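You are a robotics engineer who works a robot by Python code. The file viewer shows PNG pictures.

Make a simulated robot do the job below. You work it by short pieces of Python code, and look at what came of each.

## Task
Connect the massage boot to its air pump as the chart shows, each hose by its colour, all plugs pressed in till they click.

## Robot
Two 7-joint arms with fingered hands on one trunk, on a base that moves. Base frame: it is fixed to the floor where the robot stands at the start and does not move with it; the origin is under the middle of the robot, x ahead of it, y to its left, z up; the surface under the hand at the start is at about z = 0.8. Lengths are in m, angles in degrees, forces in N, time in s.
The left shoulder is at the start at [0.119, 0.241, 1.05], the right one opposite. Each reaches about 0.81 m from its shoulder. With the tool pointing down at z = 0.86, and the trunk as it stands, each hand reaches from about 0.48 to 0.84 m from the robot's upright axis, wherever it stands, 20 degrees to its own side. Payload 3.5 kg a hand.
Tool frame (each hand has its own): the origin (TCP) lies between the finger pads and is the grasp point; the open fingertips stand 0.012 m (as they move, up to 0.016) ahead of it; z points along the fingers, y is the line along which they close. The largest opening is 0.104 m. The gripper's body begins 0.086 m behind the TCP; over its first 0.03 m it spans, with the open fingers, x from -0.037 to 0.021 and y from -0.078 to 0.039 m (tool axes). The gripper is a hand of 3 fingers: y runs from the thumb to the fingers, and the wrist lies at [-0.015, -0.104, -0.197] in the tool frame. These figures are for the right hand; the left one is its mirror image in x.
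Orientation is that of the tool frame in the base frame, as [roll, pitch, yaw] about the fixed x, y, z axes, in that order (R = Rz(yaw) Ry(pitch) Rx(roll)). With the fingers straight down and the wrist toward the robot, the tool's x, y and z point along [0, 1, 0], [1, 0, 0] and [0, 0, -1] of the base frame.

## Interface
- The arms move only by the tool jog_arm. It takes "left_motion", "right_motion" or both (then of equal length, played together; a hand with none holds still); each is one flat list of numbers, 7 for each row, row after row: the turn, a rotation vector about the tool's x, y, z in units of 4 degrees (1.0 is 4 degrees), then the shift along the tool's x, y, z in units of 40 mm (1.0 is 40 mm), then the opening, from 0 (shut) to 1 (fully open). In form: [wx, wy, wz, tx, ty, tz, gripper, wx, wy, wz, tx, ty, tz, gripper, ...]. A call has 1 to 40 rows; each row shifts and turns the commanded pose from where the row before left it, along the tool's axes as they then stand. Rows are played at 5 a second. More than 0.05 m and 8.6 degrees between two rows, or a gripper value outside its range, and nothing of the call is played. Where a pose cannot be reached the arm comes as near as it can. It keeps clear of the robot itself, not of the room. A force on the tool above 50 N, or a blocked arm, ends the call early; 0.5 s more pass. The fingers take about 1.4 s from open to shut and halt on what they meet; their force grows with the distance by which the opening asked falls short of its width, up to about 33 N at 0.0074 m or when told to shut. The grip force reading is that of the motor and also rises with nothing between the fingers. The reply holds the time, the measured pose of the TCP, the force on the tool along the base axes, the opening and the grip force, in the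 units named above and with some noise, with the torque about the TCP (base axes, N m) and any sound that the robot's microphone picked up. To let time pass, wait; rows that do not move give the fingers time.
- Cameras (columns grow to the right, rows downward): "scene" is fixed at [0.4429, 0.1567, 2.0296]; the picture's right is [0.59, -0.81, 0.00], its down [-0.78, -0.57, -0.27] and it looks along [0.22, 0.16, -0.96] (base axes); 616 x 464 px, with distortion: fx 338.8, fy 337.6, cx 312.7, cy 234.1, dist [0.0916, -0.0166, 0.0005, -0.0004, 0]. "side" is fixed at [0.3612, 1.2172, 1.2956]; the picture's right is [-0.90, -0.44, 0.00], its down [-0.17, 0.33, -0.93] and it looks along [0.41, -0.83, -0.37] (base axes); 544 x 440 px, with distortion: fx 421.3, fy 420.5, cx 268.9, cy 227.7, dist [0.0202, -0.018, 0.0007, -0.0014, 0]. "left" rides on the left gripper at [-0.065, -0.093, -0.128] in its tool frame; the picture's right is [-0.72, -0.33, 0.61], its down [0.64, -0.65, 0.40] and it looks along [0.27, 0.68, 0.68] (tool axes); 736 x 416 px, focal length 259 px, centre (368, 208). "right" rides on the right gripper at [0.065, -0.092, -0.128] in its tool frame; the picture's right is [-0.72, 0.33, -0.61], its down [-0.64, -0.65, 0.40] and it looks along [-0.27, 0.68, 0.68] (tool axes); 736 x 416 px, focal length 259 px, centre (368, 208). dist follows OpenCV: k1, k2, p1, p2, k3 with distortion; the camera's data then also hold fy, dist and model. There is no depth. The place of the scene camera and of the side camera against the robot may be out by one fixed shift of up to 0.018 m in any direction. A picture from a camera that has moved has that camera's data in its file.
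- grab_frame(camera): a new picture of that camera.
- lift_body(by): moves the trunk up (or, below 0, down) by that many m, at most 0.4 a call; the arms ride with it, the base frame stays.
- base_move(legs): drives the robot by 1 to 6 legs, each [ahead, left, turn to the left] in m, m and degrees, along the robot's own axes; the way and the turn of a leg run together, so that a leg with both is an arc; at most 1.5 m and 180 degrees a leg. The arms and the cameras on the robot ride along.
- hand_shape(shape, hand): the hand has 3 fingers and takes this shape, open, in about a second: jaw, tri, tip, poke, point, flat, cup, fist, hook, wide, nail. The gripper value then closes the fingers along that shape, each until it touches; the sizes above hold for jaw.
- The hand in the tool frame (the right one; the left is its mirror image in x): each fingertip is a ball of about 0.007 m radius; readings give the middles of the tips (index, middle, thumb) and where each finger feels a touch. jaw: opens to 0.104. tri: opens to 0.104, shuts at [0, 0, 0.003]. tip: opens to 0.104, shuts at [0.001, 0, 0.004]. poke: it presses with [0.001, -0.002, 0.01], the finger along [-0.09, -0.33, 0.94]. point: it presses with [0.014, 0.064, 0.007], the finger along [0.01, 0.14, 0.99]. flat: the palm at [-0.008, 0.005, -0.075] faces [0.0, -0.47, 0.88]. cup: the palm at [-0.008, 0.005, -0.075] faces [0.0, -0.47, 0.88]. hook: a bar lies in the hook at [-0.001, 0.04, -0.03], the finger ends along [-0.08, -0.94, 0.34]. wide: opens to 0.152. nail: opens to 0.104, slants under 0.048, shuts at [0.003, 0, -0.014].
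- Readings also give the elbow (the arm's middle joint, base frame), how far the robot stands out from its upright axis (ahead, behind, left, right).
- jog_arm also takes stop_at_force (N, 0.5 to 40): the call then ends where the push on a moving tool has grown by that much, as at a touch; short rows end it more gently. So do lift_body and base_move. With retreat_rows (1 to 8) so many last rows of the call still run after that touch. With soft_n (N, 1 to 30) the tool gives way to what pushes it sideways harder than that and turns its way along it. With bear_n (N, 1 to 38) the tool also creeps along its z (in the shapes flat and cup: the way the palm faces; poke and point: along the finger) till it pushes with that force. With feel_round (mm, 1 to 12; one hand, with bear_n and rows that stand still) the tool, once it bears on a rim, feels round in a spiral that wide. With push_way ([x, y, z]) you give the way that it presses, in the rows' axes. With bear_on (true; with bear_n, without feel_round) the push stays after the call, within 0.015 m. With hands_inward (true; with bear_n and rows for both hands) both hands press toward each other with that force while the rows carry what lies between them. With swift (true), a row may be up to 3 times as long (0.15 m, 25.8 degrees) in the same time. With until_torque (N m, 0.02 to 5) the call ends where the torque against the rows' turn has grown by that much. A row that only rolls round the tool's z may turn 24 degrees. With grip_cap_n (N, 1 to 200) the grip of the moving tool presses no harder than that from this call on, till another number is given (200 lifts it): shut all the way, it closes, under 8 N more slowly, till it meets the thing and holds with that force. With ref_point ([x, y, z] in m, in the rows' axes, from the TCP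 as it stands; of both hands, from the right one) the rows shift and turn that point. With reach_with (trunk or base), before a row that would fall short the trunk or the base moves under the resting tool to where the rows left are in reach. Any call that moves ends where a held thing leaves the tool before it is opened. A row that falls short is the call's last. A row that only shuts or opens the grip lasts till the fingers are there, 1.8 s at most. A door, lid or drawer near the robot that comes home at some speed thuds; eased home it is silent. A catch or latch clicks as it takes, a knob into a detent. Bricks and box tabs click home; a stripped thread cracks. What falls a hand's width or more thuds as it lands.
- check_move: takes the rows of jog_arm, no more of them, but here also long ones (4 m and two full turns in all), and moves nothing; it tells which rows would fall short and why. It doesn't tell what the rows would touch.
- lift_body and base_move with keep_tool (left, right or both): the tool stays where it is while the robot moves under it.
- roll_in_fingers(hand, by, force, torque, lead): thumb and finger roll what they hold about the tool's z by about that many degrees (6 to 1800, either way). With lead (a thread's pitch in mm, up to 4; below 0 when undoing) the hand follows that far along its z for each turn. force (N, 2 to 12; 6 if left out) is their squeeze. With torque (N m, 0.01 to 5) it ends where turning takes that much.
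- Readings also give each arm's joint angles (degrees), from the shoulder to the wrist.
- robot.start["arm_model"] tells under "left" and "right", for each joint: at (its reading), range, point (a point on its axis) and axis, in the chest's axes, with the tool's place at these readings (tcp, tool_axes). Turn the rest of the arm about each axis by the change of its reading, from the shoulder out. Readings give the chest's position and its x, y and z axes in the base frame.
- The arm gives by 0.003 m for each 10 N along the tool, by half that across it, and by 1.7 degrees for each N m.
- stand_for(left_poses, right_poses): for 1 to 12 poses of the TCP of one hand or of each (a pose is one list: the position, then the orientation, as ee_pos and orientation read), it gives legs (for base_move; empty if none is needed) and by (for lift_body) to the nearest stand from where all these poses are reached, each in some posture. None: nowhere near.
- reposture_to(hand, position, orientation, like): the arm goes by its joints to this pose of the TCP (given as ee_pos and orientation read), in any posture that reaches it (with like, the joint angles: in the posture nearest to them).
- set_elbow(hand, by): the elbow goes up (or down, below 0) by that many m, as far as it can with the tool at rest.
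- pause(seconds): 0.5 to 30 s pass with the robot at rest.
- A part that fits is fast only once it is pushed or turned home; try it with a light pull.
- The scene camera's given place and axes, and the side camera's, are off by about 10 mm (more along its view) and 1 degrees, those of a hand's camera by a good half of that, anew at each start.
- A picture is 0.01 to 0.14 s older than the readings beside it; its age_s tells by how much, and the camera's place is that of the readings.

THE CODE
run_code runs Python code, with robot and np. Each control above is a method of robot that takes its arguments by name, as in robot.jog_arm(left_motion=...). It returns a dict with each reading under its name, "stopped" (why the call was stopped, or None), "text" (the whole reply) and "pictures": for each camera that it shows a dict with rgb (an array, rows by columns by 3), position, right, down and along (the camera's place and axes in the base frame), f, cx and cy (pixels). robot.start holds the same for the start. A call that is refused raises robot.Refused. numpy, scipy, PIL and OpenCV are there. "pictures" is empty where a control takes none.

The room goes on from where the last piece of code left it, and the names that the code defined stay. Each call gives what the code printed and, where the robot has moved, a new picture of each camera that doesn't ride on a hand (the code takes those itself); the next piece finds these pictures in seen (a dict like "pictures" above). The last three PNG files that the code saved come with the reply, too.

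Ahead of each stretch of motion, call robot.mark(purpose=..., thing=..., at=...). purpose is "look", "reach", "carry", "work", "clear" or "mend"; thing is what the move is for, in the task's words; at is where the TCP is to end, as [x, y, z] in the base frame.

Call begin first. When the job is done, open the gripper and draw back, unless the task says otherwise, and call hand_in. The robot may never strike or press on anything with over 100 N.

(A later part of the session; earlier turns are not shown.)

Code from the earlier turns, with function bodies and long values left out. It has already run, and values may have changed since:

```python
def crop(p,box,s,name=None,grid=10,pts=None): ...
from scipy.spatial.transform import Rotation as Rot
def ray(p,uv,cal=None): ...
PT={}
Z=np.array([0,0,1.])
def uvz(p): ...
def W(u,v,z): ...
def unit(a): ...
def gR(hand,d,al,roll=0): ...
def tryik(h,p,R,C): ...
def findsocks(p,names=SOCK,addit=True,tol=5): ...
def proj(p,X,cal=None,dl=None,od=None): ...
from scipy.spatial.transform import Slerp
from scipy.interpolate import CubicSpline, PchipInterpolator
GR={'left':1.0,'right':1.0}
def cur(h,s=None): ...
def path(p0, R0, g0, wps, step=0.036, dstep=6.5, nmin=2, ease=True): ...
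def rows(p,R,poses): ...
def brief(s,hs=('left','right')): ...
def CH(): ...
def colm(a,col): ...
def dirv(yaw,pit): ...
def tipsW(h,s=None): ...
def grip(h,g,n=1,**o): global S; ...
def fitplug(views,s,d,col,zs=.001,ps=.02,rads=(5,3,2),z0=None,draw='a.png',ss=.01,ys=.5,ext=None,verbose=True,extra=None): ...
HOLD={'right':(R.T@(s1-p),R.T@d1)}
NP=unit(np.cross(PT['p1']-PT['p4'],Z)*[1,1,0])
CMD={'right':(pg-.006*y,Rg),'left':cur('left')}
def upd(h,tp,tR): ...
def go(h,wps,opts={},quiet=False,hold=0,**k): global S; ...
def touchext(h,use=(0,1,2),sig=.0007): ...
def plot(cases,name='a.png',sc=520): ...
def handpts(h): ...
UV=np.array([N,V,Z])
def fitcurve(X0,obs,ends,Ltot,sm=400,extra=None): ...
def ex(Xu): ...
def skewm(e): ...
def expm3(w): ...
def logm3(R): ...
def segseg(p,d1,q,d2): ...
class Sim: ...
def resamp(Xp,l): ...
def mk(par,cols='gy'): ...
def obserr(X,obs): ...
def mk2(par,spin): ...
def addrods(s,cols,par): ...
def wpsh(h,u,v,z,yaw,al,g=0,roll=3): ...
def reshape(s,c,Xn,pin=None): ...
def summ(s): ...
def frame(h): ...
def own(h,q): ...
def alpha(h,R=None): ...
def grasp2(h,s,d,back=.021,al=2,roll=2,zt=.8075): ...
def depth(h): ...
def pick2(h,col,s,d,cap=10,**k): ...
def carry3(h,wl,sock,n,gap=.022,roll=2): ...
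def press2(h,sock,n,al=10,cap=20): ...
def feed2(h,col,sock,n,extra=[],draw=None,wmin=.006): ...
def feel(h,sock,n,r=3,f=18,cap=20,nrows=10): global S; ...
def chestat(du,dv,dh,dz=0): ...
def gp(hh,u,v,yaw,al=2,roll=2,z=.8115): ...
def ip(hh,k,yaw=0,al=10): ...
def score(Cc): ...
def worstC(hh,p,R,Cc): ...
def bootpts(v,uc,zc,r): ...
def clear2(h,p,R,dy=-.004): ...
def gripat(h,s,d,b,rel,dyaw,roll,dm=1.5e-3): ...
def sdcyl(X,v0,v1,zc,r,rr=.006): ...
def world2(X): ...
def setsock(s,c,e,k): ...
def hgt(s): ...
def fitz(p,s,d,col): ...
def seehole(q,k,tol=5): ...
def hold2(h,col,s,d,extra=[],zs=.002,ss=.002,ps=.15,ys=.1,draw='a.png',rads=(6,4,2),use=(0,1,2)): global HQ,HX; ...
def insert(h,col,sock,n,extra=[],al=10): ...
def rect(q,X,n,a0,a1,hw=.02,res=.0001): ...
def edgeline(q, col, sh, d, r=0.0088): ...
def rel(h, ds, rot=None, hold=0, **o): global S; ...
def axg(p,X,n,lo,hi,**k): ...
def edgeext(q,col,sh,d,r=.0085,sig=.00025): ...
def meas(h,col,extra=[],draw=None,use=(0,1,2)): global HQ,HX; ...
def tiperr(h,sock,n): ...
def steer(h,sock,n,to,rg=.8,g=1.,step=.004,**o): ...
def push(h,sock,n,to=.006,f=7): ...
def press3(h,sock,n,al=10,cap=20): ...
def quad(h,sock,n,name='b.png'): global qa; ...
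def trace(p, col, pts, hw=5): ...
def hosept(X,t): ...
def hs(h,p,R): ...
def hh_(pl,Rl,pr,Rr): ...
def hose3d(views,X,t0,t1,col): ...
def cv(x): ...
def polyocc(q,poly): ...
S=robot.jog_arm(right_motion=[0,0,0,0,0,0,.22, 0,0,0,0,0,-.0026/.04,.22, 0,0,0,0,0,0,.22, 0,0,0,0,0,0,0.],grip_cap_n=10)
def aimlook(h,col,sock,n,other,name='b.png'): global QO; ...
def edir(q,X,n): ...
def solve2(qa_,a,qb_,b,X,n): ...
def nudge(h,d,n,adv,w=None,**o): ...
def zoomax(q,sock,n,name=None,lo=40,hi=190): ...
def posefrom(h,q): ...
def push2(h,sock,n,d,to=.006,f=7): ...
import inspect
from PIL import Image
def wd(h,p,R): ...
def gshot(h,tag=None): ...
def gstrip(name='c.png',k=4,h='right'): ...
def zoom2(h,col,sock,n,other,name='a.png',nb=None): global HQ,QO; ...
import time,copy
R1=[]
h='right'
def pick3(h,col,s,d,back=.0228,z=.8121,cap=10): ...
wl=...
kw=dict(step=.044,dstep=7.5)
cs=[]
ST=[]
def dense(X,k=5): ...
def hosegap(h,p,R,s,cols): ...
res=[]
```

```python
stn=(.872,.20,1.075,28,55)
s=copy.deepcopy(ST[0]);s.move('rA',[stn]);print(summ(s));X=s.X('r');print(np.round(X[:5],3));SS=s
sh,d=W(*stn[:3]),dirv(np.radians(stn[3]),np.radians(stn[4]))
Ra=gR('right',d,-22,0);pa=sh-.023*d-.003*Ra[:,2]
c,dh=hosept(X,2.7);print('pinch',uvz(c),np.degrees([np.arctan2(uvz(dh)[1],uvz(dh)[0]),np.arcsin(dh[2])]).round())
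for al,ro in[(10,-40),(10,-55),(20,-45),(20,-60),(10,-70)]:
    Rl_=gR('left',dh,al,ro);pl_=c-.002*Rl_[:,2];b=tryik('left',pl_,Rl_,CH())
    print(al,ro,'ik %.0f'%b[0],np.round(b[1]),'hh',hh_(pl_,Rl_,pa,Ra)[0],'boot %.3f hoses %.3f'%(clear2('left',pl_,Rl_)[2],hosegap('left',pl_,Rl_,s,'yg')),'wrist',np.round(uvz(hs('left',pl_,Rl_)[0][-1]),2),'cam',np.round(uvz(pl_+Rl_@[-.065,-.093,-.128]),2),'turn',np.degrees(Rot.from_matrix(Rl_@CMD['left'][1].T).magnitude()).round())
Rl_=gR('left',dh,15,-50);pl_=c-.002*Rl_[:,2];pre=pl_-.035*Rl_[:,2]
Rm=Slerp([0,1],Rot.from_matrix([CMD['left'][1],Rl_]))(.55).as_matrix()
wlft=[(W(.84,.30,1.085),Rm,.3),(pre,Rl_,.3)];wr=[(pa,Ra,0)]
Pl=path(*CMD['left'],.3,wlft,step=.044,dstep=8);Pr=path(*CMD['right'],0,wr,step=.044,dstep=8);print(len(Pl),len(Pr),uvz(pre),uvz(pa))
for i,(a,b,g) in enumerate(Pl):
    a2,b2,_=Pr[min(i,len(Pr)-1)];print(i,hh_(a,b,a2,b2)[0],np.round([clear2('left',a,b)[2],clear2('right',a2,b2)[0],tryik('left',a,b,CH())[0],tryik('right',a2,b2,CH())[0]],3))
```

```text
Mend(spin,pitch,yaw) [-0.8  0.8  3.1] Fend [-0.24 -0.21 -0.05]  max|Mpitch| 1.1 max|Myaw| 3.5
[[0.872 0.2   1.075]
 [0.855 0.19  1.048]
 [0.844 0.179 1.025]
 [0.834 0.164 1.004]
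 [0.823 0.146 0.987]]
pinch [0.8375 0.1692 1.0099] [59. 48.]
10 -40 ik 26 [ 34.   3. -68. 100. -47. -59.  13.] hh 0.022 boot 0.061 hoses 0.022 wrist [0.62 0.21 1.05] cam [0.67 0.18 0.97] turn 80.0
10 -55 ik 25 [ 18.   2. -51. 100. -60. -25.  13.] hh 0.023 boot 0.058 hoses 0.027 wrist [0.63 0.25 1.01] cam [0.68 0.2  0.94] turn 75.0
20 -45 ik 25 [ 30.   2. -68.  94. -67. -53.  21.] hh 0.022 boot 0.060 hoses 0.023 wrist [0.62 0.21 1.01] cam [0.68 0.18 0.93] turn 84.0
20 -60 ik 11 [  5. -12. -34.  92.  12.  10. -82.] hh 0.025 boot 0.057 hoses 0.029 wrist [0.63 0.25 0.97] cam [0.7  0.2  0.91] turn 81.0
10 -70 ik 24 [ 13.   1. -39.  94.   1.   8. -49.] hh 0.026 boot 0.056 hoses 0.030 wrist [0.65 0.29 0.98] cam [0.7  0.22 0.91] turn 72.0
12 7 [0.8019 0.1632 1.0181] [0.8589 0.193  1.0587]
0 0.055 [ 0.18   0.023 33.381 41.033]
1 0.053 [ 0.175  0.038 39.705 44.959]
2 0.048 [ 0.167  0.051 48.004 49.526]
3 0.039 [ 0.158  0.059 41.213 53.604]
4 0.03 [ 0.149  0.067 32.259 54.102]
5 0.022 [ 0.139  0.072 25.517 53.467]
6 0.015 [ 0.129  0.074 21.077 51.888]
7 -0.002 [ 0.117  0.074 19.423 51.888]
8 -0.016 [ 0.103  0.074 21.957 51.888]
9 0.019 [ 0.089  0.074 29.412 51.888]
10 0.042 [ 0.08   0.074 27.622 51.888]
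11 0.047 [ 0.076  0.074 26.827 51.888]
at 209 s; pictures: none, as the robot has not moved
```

```python
Rl_=gR('left',dh,12,-43);pl_=c-.002*Rl_[:,2];pre=pl_-.033*Rl_[:,2]
sl=Slerp([0,1],Rot.from_matrix([CMD['left'][1],Rl_]))
wlft=[(W(.83,.315,1.095),sl(.35).as_matrix(),.3),(W(.785,.235,1.05),sl(.8).as_matrix(),.3),(pre,Rl_,.3)];wr=[(pa,Ra,0)]
kw=dict(step=.044,dstep=8)
Pl=path(*CMD['left'],.3,wlft,**kw);Pr=path(*CMD['right'],0,wr,**kw);print(len(Pl),len(Pr),uvz(pre),uvz(pa))
for i,(a,b,g) in enumerate(Pl):
    a2,b2,_=Pr[min(i,len(Pr)-1)];t=tryik('left',a,b,CH());print(i,hh_(a,b,a2,b2)[0],np.round([clear2('left',a,b)[2],hosegap('left',a,b,SS,'ygr'),t[0]],3),np.round(t[1]),np.round(uvz(t[2][3]),2))
```

```text
13 7 [0.8053 0.1611 1.0212] [0.8589 0.193  1.0587]
0 0.056 [ 0.178  0.093 33.495] [  74.   23.  -45.   66.  107.  -82. -104.] [0.64 0.58 1.17]
1 0.056 [ 0.17   0.092 39.836] [ 67.  27. -41.  81. 103. -75. -96.] [0.62 0.6  1.14]
2 0.053 [ 0.16   0.091 47.673] [ 59.  32. -37.  96.  96. -67. -88.] [0.59 0.63 1.11]
3 0.049 [ 0.152  0.093 36.743] [ 51.  35. -35. 107.  87. -60. -79.] [0.56 0.64 1.09]
4 0.043 [ 0.145  0.093 27.918] [ 43.  35. -31. 116.  75. -56. -71.] [0.54 0.64 1.06]
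5 0.035 [ 0.138  0.09  20.714] [ 60.  50. -63. 123.  56. -29. -41.] [0.54 0.7  1.14]
6 0.026 [ 0.132  0.082 15.252] [ 46.  44. -54. 129.  33. -38. -29.] [0.53 0.67 1.09]
7 0.02 [ 0.126  0.073 12.388] [ 34.  33. -48. 132.  16. -46. -27.] [0.51 0.63 1.03]
8 0.009 [ 0.119  0.062 12.806] [ 16.  14. -39. 131.   4. -49. -43.] [0.45 0.53 0.97]
9 0.01 [ 0.11   0.05  16.894] [ 15.  10. -47. 127. -18. -46. -30.] [0.44 0.51 0.96]
10 0.029 [ 0.095  0.032 26.655] [ 20.   7. -58. 117. -40. -49.  -8.] [0.46 0.49 0.96]
11 0.042 [ 0.084  0.025 27.173] [ 26.   4. -65. 109. -51. -55.   6.] [0.49 0.47 0.97]
12 0.041 [ 0.079  0.025 25.478] [ 29.   2. -69. 105. -54. -58.  11.] [0.5  0.46 0.98]
at 209 s; pictures: none, as the robot has not moved
```

```python
for w1,w2,f1,f2 in[((.84,.32,1.085),(.81,.245,1.035),.5,.95),((.85,.325,1.08),(.815,.25,1.03),.55,1.),((.84,.32,1.07),(.80,.24,1.025),.5,.95)]:
    wlft=[(W(*w1),sl(f1).as_matrix(),.3),(W(*w2),sl(f2).as_matrix(),.3),(pre,Rl_,.3)]
    Pl=path(*CMD['left'],.3,wlft,**kw);o=[]
    for i,(a,b,g) in enumerate(Pl):
        a2,b2,_=Pr[min(i,len(Pr)-1)];o.append([hh_(a,b,a2,b2)[0],clear2('left',a,b)[2],hosegap('left',a,b,SS,'ygr'),wd('left',a,b)])
    print(len(Pl),np.round(np.array(o).T,3))
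```

```text
14 [[ 0.055  0.054  0.05   0.044  0.04   0.039  0.037  0.027  0.014  0.002 -0.006  0.02   0.038  0.041]
 [ 0.178  0.172  0.163  0.154  0.146  0.137  0.128  0.117  0.107  0.097  0.089  0.083  0.08   0.079]
 [ 0.093  0.091  0.09   0.09   0.09   0.09   0.087  0.077  0.064  0.048  0.032  0.015  0.02   0.025]
 [ 0.52   0.487  0.446  0.408  0.374  0.346  0.325  0.311  0.309  0.319  0.341  0.37   0.391  0.401]]
15 [[ 0.055  0.054  0.05   0.045  0.041  0.042  0.042  0.037  0.026  0.014  0.    -0.005  0.019  0.038  0.041]
 [ 0.179  0.173  0.164  0.156  0.147  0.138  0.129  0.119  0.107  0.097  0.088  0.083  0.08   0.079  0.079]
 [ 0.094  0.093  0.092  0.09   0.089  0.088  0.088  0.083  0.074  0.06   0.044  0.026  0.012  0.019  0.025]
 [ 0.522  0.494  0.457  0.423  0.391  0.364  0.341  0.324  0.315  0.317  0.332  0.355  0.377  0.393  0.401]]
14 [[0.054 0.051 0.045 0.04  0.037 0.038 0.037 0.03  0.022 0.009 0.007 0.025 0.04  0.041]
 [0.177 0.168 0.155 0.144 0.133 0.123 0.113 0.103 0.094 0.088 0.085 0.081 0.08  0.079]
 [0.093 0.089 0.087 0.085 0.085 0.086 0.085 0.079 0.067 0.053 0.039 0.019 0.02  0.025]
 [0.52  0.489 0.449 0.412 0.379 0.351 0.33  0.315 0.31  0.319 0.34  0.369 0.39  0.401]]
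at 209 s; pictures: none, as the robot has not moved
```

```python
for w1,w2,f1,f2 in[((.83,.315,1.065),(.782,.215,1.02),.45,.9),((.825,.31,1.06),(.785,.225,1.015),.4,.85)]:
    wlft=[(W(*w1),sl(f1).as_matrix(),.3),(W(*w2),sl(f2).as_matrix(),.3),(pre,Rl_,.3)]
    Pl=path(*CMD['left'],.3,wlft,**kw);o=[]
    for i,(a,b,g) in enumerate(Pl):
        a2,b2,_=Pr[min(i,len(Pr)-1)];o.append([hh_(a,b,a2,b2)[0],clear2('left',a,b)[2],hosegap('left',a,b,SS,'ygr'),wd('left',a,b)])
    print(len(Pl),np.round(np.array(o).T,3))
```

```text
13 [[0.054 0.051 0.044 0.039 0.035 0.035 0.032 0.023 0.017 0.026 0.038 0.045 0.041]
 [0.176 0.164 0.149 0.135 0.124 0.114 0.104 0.095 0.089 0.087 0.086 0.081 0.079]
 [0.092 0.088 0.085 0.084 0.085 0.086 0.081 0.071 0.059 0.047 0.032 0.023 0.025]
 [0.519 0.484 0.441 0.402 0.368 0.34  0.319 0.307 0.31  0.326 0.358 0.387 0.401]]
13 [[0.054 0.05  0.043 0.038 0.035 0.033 0.03  0.023 0.023 0.03  0.037 0.044 0.041]
 [0.174 0.159 0.142 0.127 0.115 0.105 0.095 0.087 0.082 0.082 0.081 0.079 0.079]
 [0.092 0.086 0.083 0.083 0.084 0.083 0.076 0.067 0.057 0.046 0.027 0.021 0.025]
 [0.517 0.481 0.435 0.394 0.362 0.337 0.319 0.311 0.314 0.328 0.36  0.387 0.401]]
at 209 s; pictures: none, as the robot has not moved
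```

```python
def go2o(wl,wr,opts={},hold=0,**k):
    global S
    P_={h:path(*CMD[h],GR[h],w,**k) for h,w in(('left',wl),('right',wr))};n=max(map(len,P_.values()))+hold
    r={h+'_motion':rows(*CMD[h],P_[h]+[P_[h][-1]]*(n-len(P_[h]))) for h in P_}
    S=robot.jog_arm(**r,**opts)
    for h,w in(('left',wl),('right',wr)):
        GR[h]=w[-1][2];upd(h,*w[-1][:2])
robot.mark(purpose='mend',thing='red hose plug, pivoted in the fingers',at=[float(x) for x in pa])
go2o(wlft,wr,opts=dict(grip_cap_n=6),**kw)
qr=gshot('right');ql=frame('left')
brief(S);gstrip()
Image.fromarray(qr['rgb']).resize((1472,832),Image.LANCZOS).save('a.png');Image.fromarray(ql['rgb']).resize((1472,832),Image.LANCZOS).save('b.png')
```

```text
t 214.3 stopped None
left uvz [0.8054 0.1608 1.0224] rpy [125.2, -56.3, 82.4] F(uvz) [-0.1  0.2  0.9] w 0.0292 gf 0.1 
   tips [[-0.0061, 0.0224, 0.0042], [0.0109, 0.0236, 0.004], [0.0001, -0.0238, 0.004]] q [19.2, -2.7, -59.2, 104.2, -57.4, -48.0, 2.8] elbow [0.4562 0.4391 0.965 ]
right uvz [0.8603 0.1926 1.0588] rpy [180.0, 32.8, -143.8] F(uvz) [0.1 0.1 0.2] w 0.0104 gf 3.8 
   tips [[0.0056, 0.01, 0.0041], [-0.0106, 0.0119, 0.0043], [0.0002, -0.0158, 0.0028]] q [68.4, 30.9, -53.7, 91.8, -89.6, 69.0, 102.0] elbow [ 0.637  -0.1341  1.148 ]
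  > right_touch: [[0.0032, 0.0049, 0.006], [-0.0106, 0.0076, 0.0035], [-0.0005, -0.0101, 0.0038]]
  > left joints allow a turn about the tool's z of: [140.0, -10.0]
  > right joints allow a turn about the tool's z of: [80.0, -240.0]
at 214 s; pictures: scene, side, c.png, a.png, b.png
```

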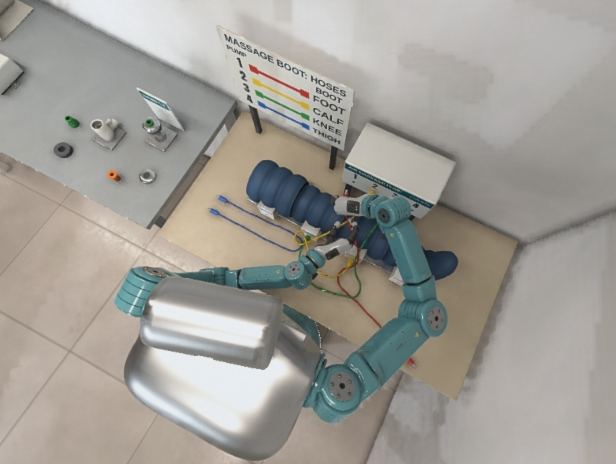

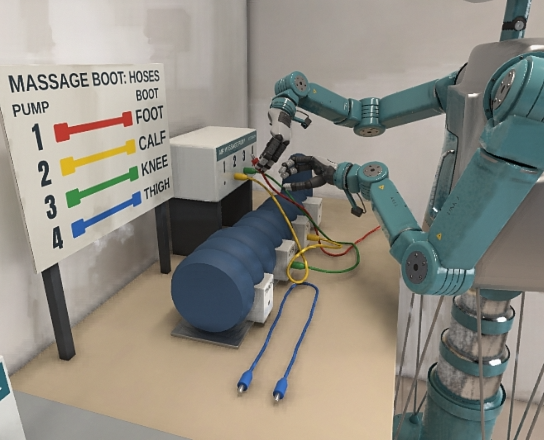

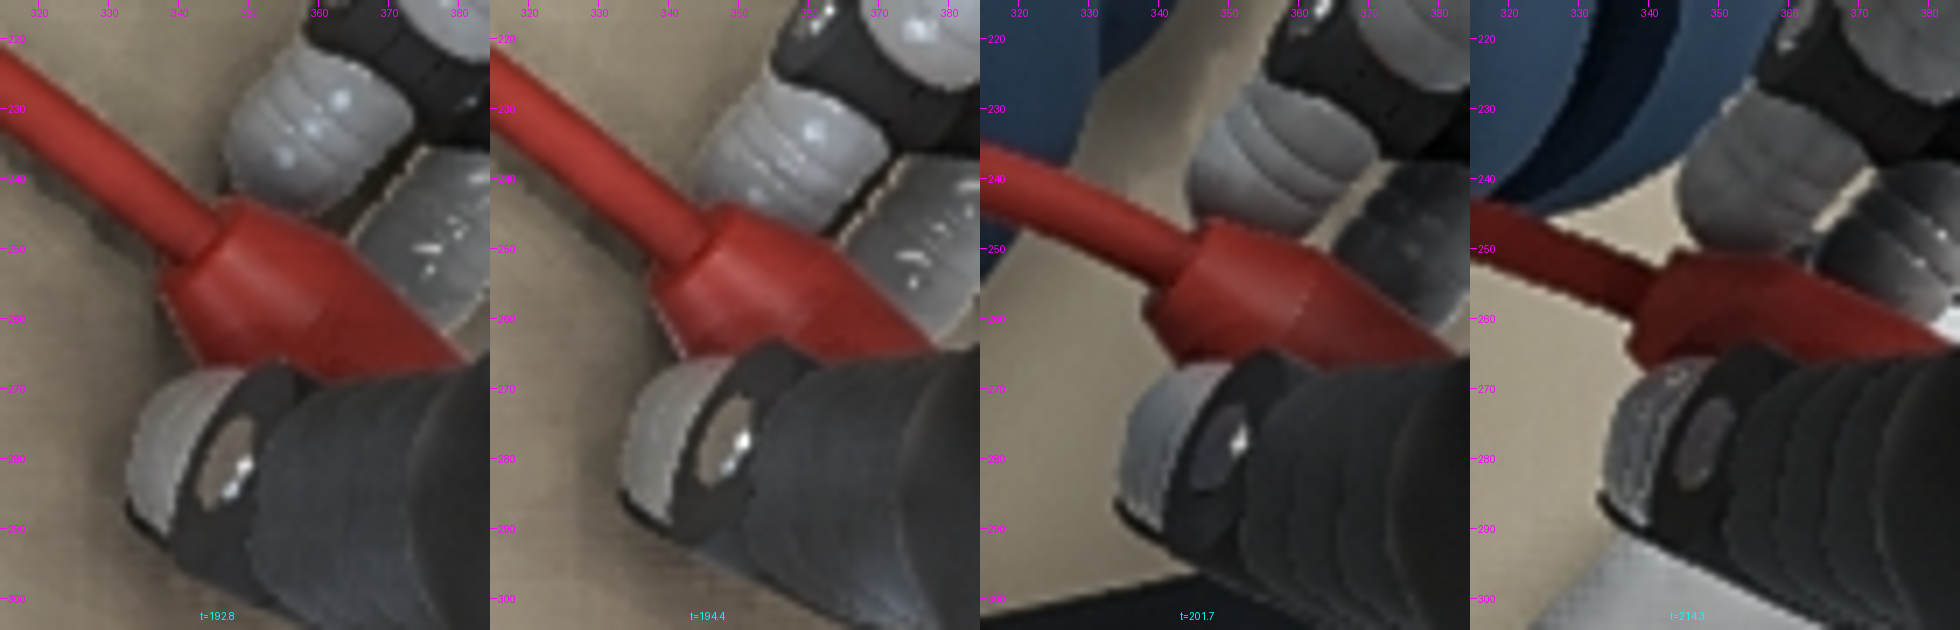

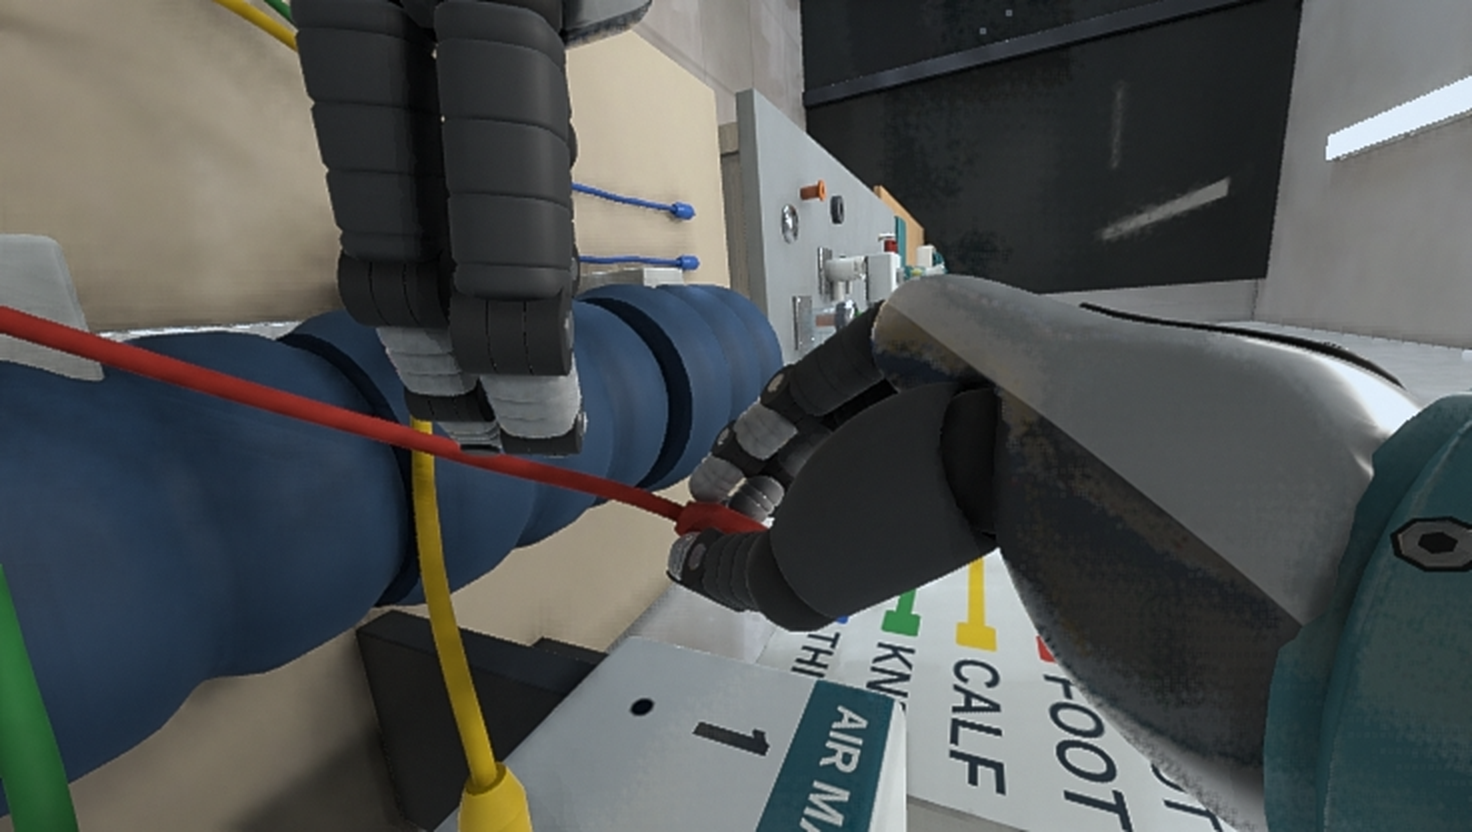

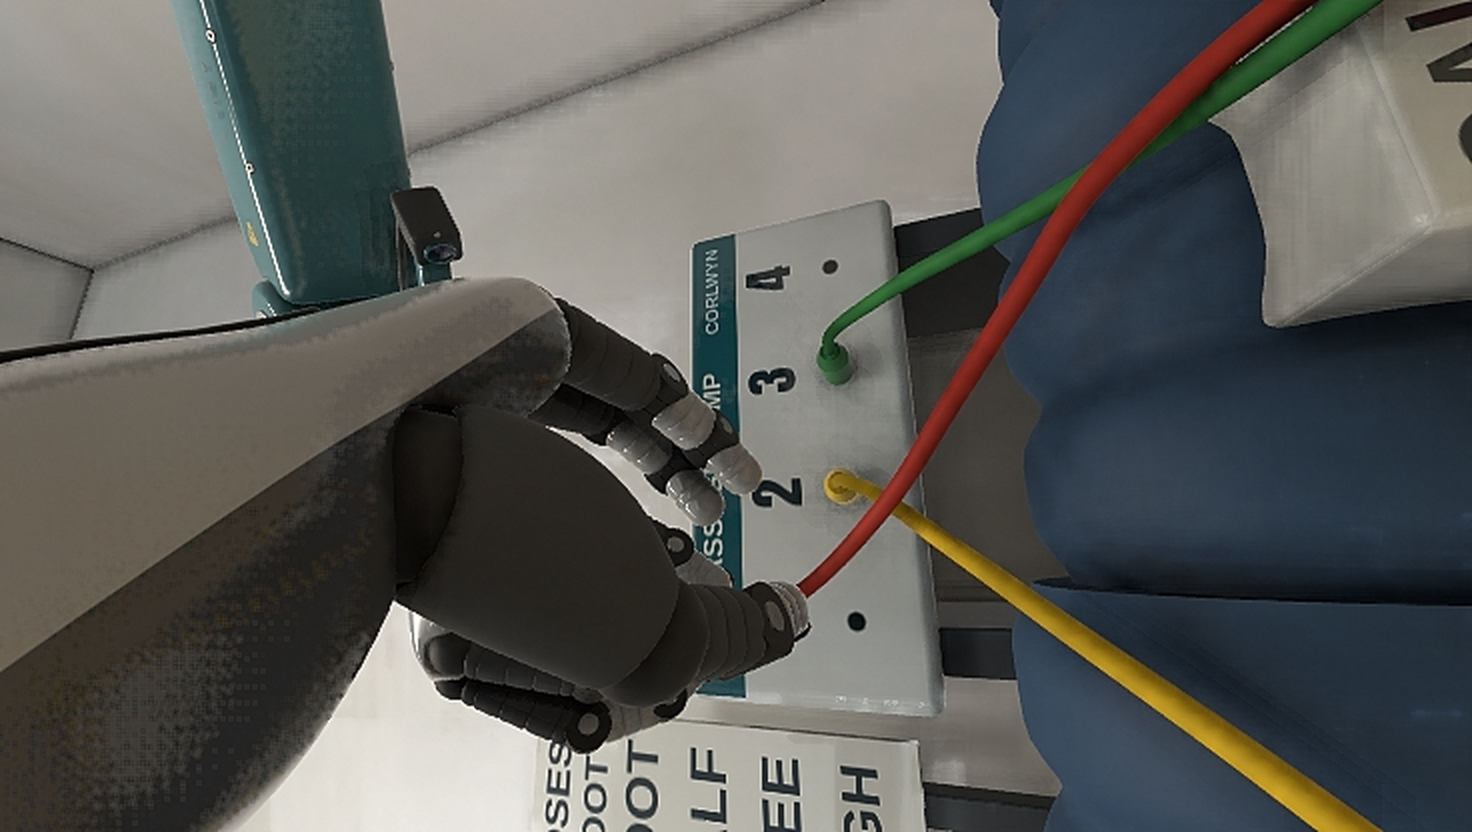

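```python
def tri(qa,Pa,qb,Pb):
    f=CubicSpline(np.arange(len(Pb)),Pb);rb=[ray(qb,x) for x in f(np.linspace(0,len(Pb)-1,300))];out=[]
    for x in Pa:
        t,d=ray(qa,x);best=None
        for t2,d2 in rb:
            n=np.cross(d,d2);e=abs((t2-t)@n)/np.linalg.norm(n)
            if best is None or e<best[0]: best=(e,t+d*np.cross(t2-t,d2)@n/(n@n) if False else t+d*((np.cross(t2-t,d2)@n)/(n@n)))
        if best[0]<.0008: out.append(best[1])
    return np.array(out)
Pr_=trace(qr,'r',np.array([(670,510),(600,487),(500,463),(400,435),(300,408),(200,378),(100,349),(20,323)])/2-.25,hw=7)
Pl_=trace(ql,'r',np.array([(815,582),(850,548),(890,500),(930,440),(970,375),(1010,310),(1050,245)])/2-.25,hw=8)
H_=tri(ql,Pl_,qr,Pr_);print(np.round([uvz(x) for x in H_],4))
sg,dg=fitplug([own('right',qr)],sh,d,'r',zs=.003,ss=.003,ps=.2,ys=.15,rads=(7,4,2),ext=touchext('right'),draw='a.png');p,R=cur('right');HOLD['right']=(R.T@(sg-p),R.T@dg);print(HOLD['right'],depth('right'),'tail',uvz(sg-.033*dg))
print([round(np.linalg.norm(x-(sg-.033*dg)),3) for x in H_],'planned',uvz(c),uvz(dh))
print(findsocks(ql,['p1','p4'],addit=False,tol=6),proj(ql,PT['p1']),proj(ql,PT['p4']),findsocks(qr,['p1'],addit=False,tol=6),proj(qr,PT['p1']))
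```

```text
[[0.8435 0.1766 1.0083]
 [0.8356 0.1653 0.9944]
 [0.8253 0.1512 0.9795]
 [0.8136 0.1355 0.9663]
 [0.803  0.1206 0.9544]
 [0.7934 0.1078 0.9438]]
shoulder [0.8762 0.1993 1.0737] yaw 28.4 pitch 58.4 sd [0.0007 0.0013 0.0009] [4.8 3.8] n [26] rms 0.37
(array([-0.0226, -0.0015, -0.0032]), array([-0.9019,  0.0051, -0.432 ])) [(29, -5.0, np.float64(-1.9)), (14, 1.5, np.float64(0.8)), (23, -4.0, np.float64(-1.0))] tail [0.861  0.1911 1.0456]
[np.float64(0.044), np.float64(0.063), np.float64(0.085), np.float64(0.108), np.float64(0.129), np.float64(0.148)] planned [0.8375 0.1692 1.0099] [0.3441 0.5717 0.7448]
left p1 [427.9 310.4] off [1.4 0.4] area 66 dep 0.28
left p4 [414.6 133. ] off [ 0.9 -0.6] area 39 dep 0.33
right p1 [320.5 353.1] off [-0.6 -0.5] area 71 dep 0.21
{'p1': array([427.8739, 310.3572]), 'p4': array([414.6234, 133.0147])} [[426.4562 309.9562]] [[413.6947 133.5717]] {'p1': array([320.5379, 353.0817])} [[321.169  353.5532]]
at 214 s; pictures: a.png
```

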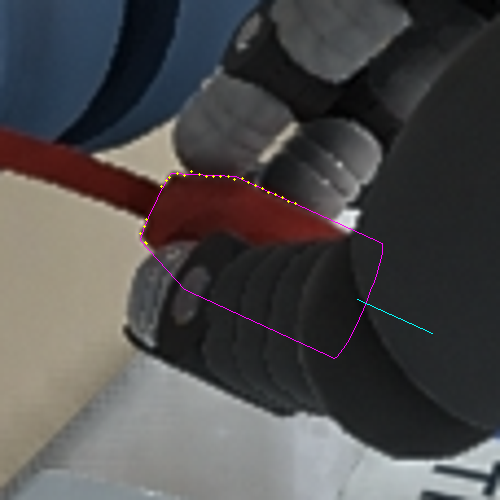

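```python
c=W(.8428,.1756,1.007);dh=unit(W(.406,.515,.755))
Rl_=gR('left',dh,10,-43);pl_=c-.0022*Rl_[:,2]
print(hh_(pl_,Rl_,*cur('right')),hosegap('left',pl_,Rl_,SS,'yg'),uvz(Rl_[:,1]),uvz(Rl_[:,2]),np.round(Rl_.T@(CMD['left'][0]-pl_),4))
robot.mark(purpose='mend',thing='red hose, held behind its plug for a regrip',at=[float(x) for x in pl_])
go('left',[(pl_-.016*Rl_[:,2],Rl_,.3),(pl_,Rl_,.3)],step=.016,quiet=True)
grip('left',0.,grip_cap_n=9)
qr=gshot('right');ql=frame('left');print('left err',np.round(Rl_.T@(cur('left')[0]-pl_),4))
Image.fromarray(qr['rgb']).resize((1472,832),Image.LANCZOS).save('a.png');crop(ql,(300,180,480,360),5,'b.png')
```

```text
(np.float64(0.021), (np.int64(10), np.int64(35))) 0.020259282659545613 [ 0.2556 -0.8571  0.4472] [ 0.9346  0.1006 -0.3412] [-0.0043  0.0097 -0.0394]
t 217.1 stopped None
left uvz [0.8398 0.1753 1.0073] rpy [127.3, -55.9, 72.2] F(uvz) [ 0.2 -0.   0.6] w 0.0 gf 9.3 
   tips [[-0.0069, 0.003, 0.0039], [0.0111, 0.0044, 0.0053], [-0.0001, -0.0132, 0.0038]] q [25.2, 5.2, -56.4, 103.0, -43.1, -37.9, 2.0] elbow [0.4855 0.4817 0.9732]
  > left_mean force: [0.15, -0.23, 0.0]
  > right_mean force: [0.02, 0.01, -0.41]
  > right_touch: [[0.0022, 0.0048, 0.006], [-0.0103, 0.0073, 0.0039], [-0.0007, -0.0102, 0.0041]]
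  > left joints allow a turn about the tool's z of: [170.0, -10.0]
left err [-0.0007 -0.0004 -0.0008]
at 217 s; pictures: scene, side, a.png, b.png
```

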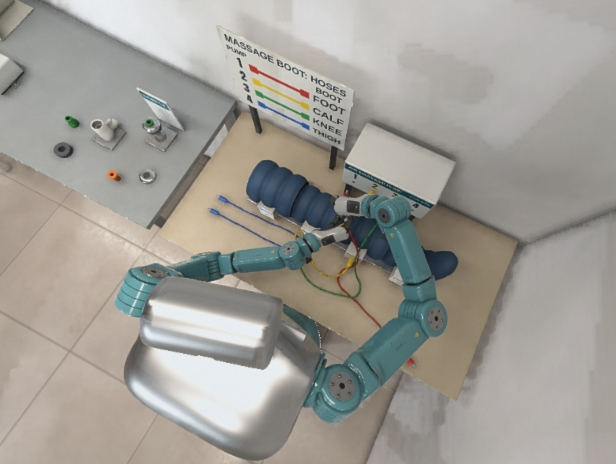

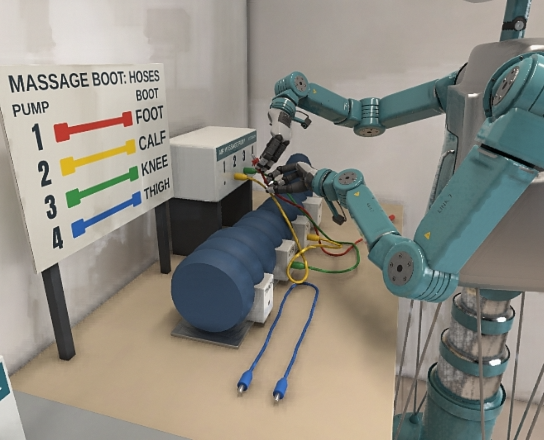

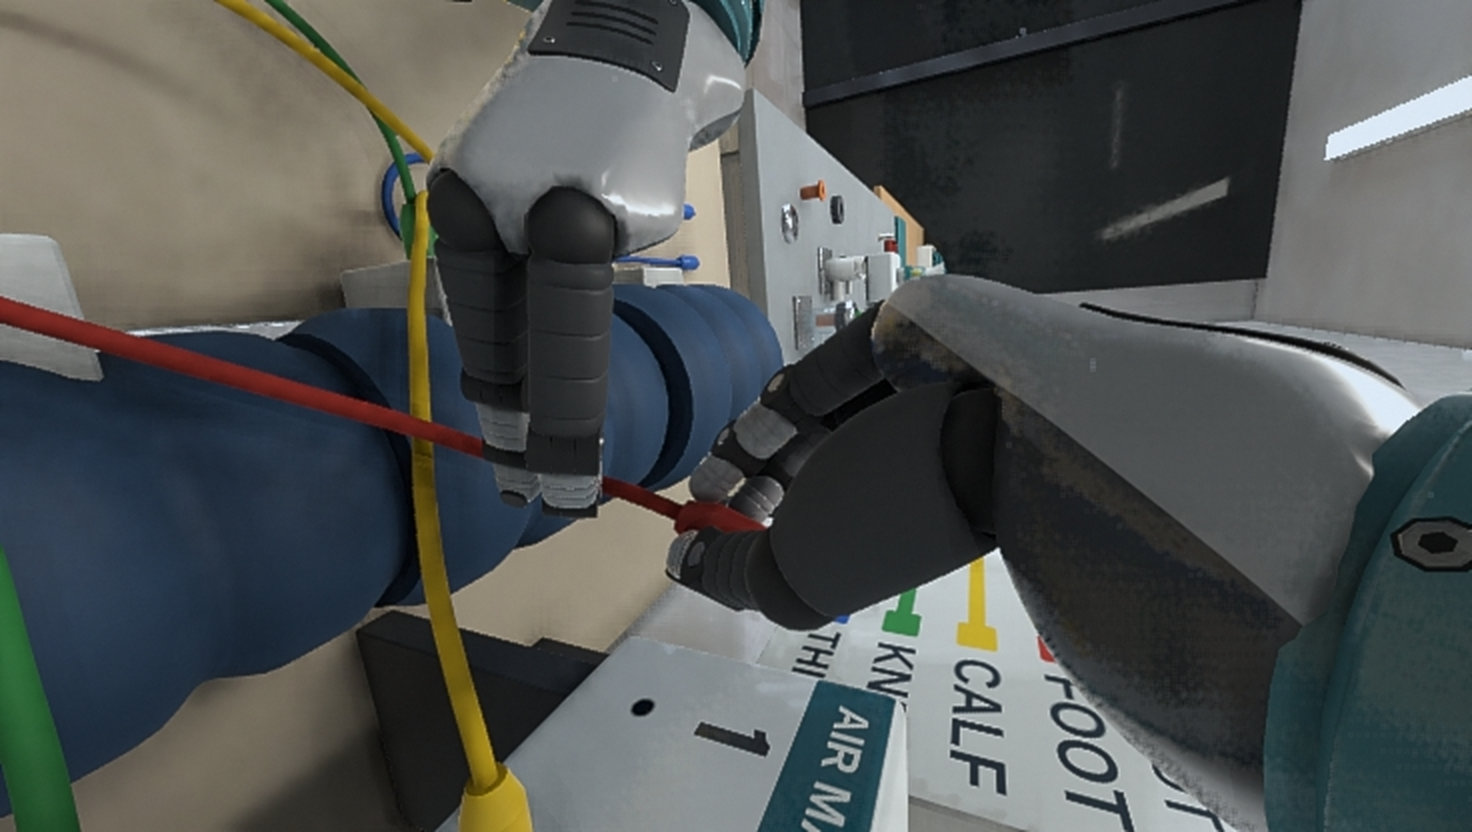

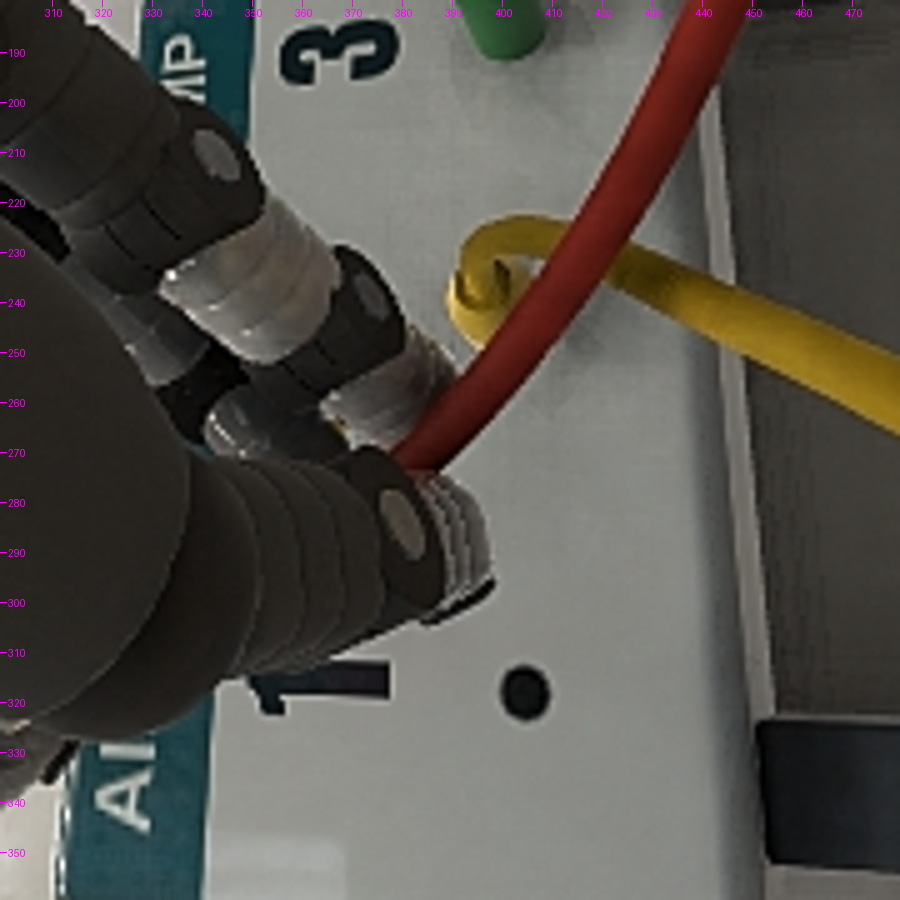

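```python
Pr_=trace(qr,'r',np.array([(670,510),(620,492),(470,445),(380,419),(300,398),(200,369),(100,340)])/2-.25,hw=7)
Pl_=trace(ql,'r',np.array([(440,440),(470,405),(510,365),(560,300),(610,220),(660,130)])/5+[299.5,179.5],hw=10)
H_=tri(ql,Pl_,qr,Pr_);p,R=cur('left');print(np.round([R.T@(x-p) for x in H_],4));print([l for l in S['text'].split('\n') if 'touch' in l])
p2,R2_=cur('right');print('tail in left frame',np.round(R.T@(p2+R2_@(HOLD['right'][0]-.033*HOLD['right'][1])-p),4))
for x in Pr_[:4]:
    t,d=ray(qr,x);t,d=R.T@(t-p),R.T@d;print(np.round(t+d*(-.005-t[1])/d[1],4),np.round(d,2))
crop(qr,(210,180,400,300),6,'a.png',pts=proj(qr,tipsW('left')))
```

```text
[[-0.0088 -0.0066  0.0025]
 [-0.0146 -0.0065  0.0012]
 [-0.0215 -0.0062 -0.0006]
 [-0.0309 -0.0053 -0.0032]
 [-0.0411 -0.0041 -0.0066]
 [-0.0513 -0.0022 -0.0104]]
['right_touch: [[0.0022, 0.0048, 0.006], [-0.0103, 0.0073, 0.0039], [-0.0007, -0.0102, 0.0041]]']
tail in left frame [0.0446 0.0087 0.0087]
[ 0.0439 -0.005   0.0143] [ 0.05 -0.8   0.59]
[ 0.0259 -0.005   0.0084] [-0.04 -0.82  0.57]
[-0.0234 -0.005  -0.0017] [-0.3  -0.81  0.51]
[-0.0496 -0.005  -0.0082] [-0.43 -0.78  0.46]
at 217 s; pictures: a.png
```

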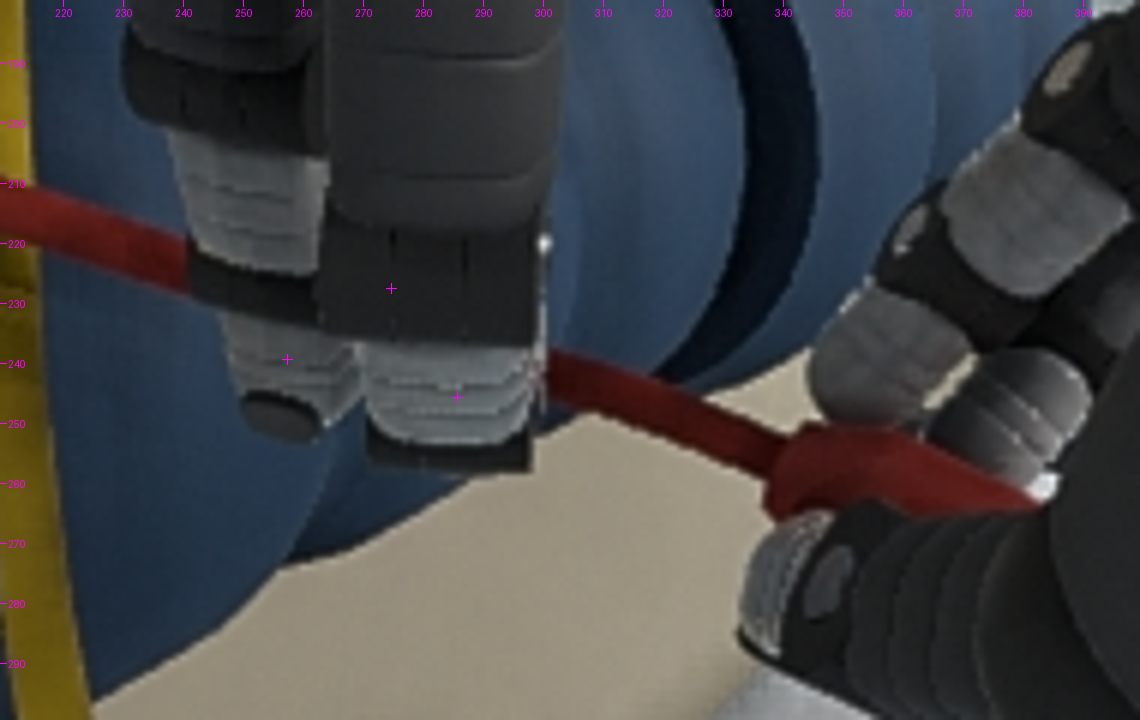

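```python
p,R=cur('left');dP=R@unit(np.array([.97,.0,.24]));tP=p+R@np.array([.045,-.0015,.012]);sP=tP+.033*dP
print(uvz(tP),uvz(sP),np.degrees([np.arctan2(uvz(dP)[1],uvz(dP)[0]),np.arcsin(dP[2])]))
for rl in(5,12):
  for ro in(-20,0,20,40):
    pr,Rr=gripat('right',sP,dP,.024,rl,0,ro);t=tryik('right',pr,Rr,CH())
    print(rl,ro,hh_(p,R,pr,Rr),'ik %.0f'%t[0],np.round(t[1]),np.round(clear2('right',pr,Rr),3),'turn %.0f'%np.degrees(Rot.from_matrix(Rr@cur('right')[1].T).magnitude()),'cam in left frame',np.round(R.T@(pr+Rr@[.065,-.092,-.128]-p),3),'wrist',np.round(uvz(hs('right',pr,Rr)[0][-1]),2))
```

```text
[0.8617 0.2004 1.0398] [0.877  0.2174 1.0637] [47.8147 46.2383]
5 -20 (np.float64(0.016), (np.int64(36), np.int64(41))) ik 40 [ 80.  41. -81. 104.  86. -40. -87.] [ 0.066 35.     0.095 23.   ] turn 25 cam in left frame [ 0.     0.127 -0.086] wrist [0.78 0.06 1.2 ]
5 0 (np.float64(0.015), (np.int64(1), np.int64(40))) ik 59 [ 84.  38. -86.  85. -46.  48.  50.] [ 0.062 35.     0.099 23.   ] turn 27 cam in left frame [-0.012  0.148 -0.038] wrist [0.85 0.03 1.18]
5 20 (np.float64(0.014), (np.int64(2), np.int64(13))) ik 38 [ 82.  27. -85.  56. -27.  77.  31.] [ 0.027 59.     0.096 44.   ] turn 40 cam in left frame [-0.024  0.151  0.014] wrist [0.91 0.01 1.15]
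5 40 (np.float64(0.013), (np.int64(3), np.int64(13))) ik -25 [ 81.  12. -91.  26. -13. 105.  23.] [-0.02  58.     0.074 44.   ] turn 57 cam in left frame [-0.037  0.136  0.063] wrist [0.98 0.02 1.1 ]
12 -20 (np.float64(0.005), (np.int64(36), np.int64(41))) ik 17 [ 114.   35. -130.  106.   -3.    3.   17.] [ 0.065 35.     0.094 23.   ] turn 31 cam in left frame [-0.016  0.123 -0.079] wrist [0.77 0.05 1.18]
12 0 (np.float64(0.005), (np.int64(1), np.int64(40))) ik 57 [ 81.  41. -86.  87. -41.  43.  40.] [ 0.061 35.     0.098 23.   ] turn 32 cam in left frame [-0.028  0.141 -0.033] wrist [0.84 0.02 1.16]
12 20 (np.float64(0.006), (np.int64(2), np.int64(40))) ik 41 [ 79.  29. -83.  59. -24.  74.  25.] [ 0.032 58.     0.077 44.   ] turn 43 cam in left frame [-0.04   0.141  0.016] wrist [0.9  0.   1.13]
12 40 (np.float64(0.005), (np.int64(3), np.int64(13))) ik -21 [ 79.  11. -87.  22. -13. 106.  19.] [-0.013 57.     0.056 44.   ] turn 59 cam in left frame [-0.051  0.124  0.062] wrist [0.97 0.01 1.08]
at 217 s; pictures: none, as the robot has not moved
```

```python
h='right'
pr,Rr=gripat(h,sP,dP,.024,9,0,-8,dm=.0008);print(hh_(*cur('left'),pr,Rr))
p0,R0=CMD[h];r=[0,0,0,0,0,0,.36];GR[h]=.36
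r+=rows(p0,R0,path(p0,R0,.36,[(pr,Rr,.36)],dstep=8.3,ease=False))
S=robot.jog_arm(right_motion=r);upd(h,pr,Rr)
qr=gshot('right');ql=frame('left');brief(S)
Image.fromarray(qr['rgb']).resize((1472,832),Image.LANCZOS).save('b.png');crop(ql,(280,200,460,380),5,'c.png')
HQ=own(h,qr);sg,dg=fitplug([HQ],sP,dP,'r',zs=.004,ss=.004,ps=.15,ys=.15,rads=(9,6,3,2),draw='a.png');p,R=cur(h);print(np.round(R.T@(sg-p),4),np.round(R.T@dg,3))
```

```text
(np.float64(0.011), (np.int64(36), np.int64(40)))
t 219.6 stopped None
left uvz [0.8397 0.1755 1.0071] rpy [127.2, -55.8, 72.3] F(uvz) [-1.1  0.2  0.1] w 0.0 gf 9.3 
   tips [[-0.0061, 0.0032, 0.0045], [0.0114, 0.004, 0.0046], [-0.0004, -0.0124, 0.0043]] q [25.1, 5.2, -56.4, 103.0, -43.1, -37.9, 2.1] elbow [0.4855 0.4817 0.9732]
right uvz [0.8649 0.2042 1.0475] rpy [-170.1, 55.2, -121.4] F(uvz) [-0.2 -0.2  0.1] w 0.0355 gf 0.0 
   tips [[0.0062, 0.0257, 0.0047], [-0.011, 0.0254, 0.0037], [-0.0001, -0.0274, 0.003]] q [57.8, 33.6, -48.9, 95.1, -85.4, 59.2, 68.3] elbow [ 0.6111 -0.1501  1.1063]
  > right joints allow a turn about the tool's z of: [110.0, -190.0]
shoulder [0.8742 0.2334 1.0578] yaw 53.2 pitch 45.5 sd [0.0004 0.0015 0.0006] [2.5 3.4] n [63] rms 0.34
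[-0.0247  0.0144  0.0152] [-0.985  0.064  0.159]
at 220 s; pictures: scene, side, b.png, c.png, a.png
```

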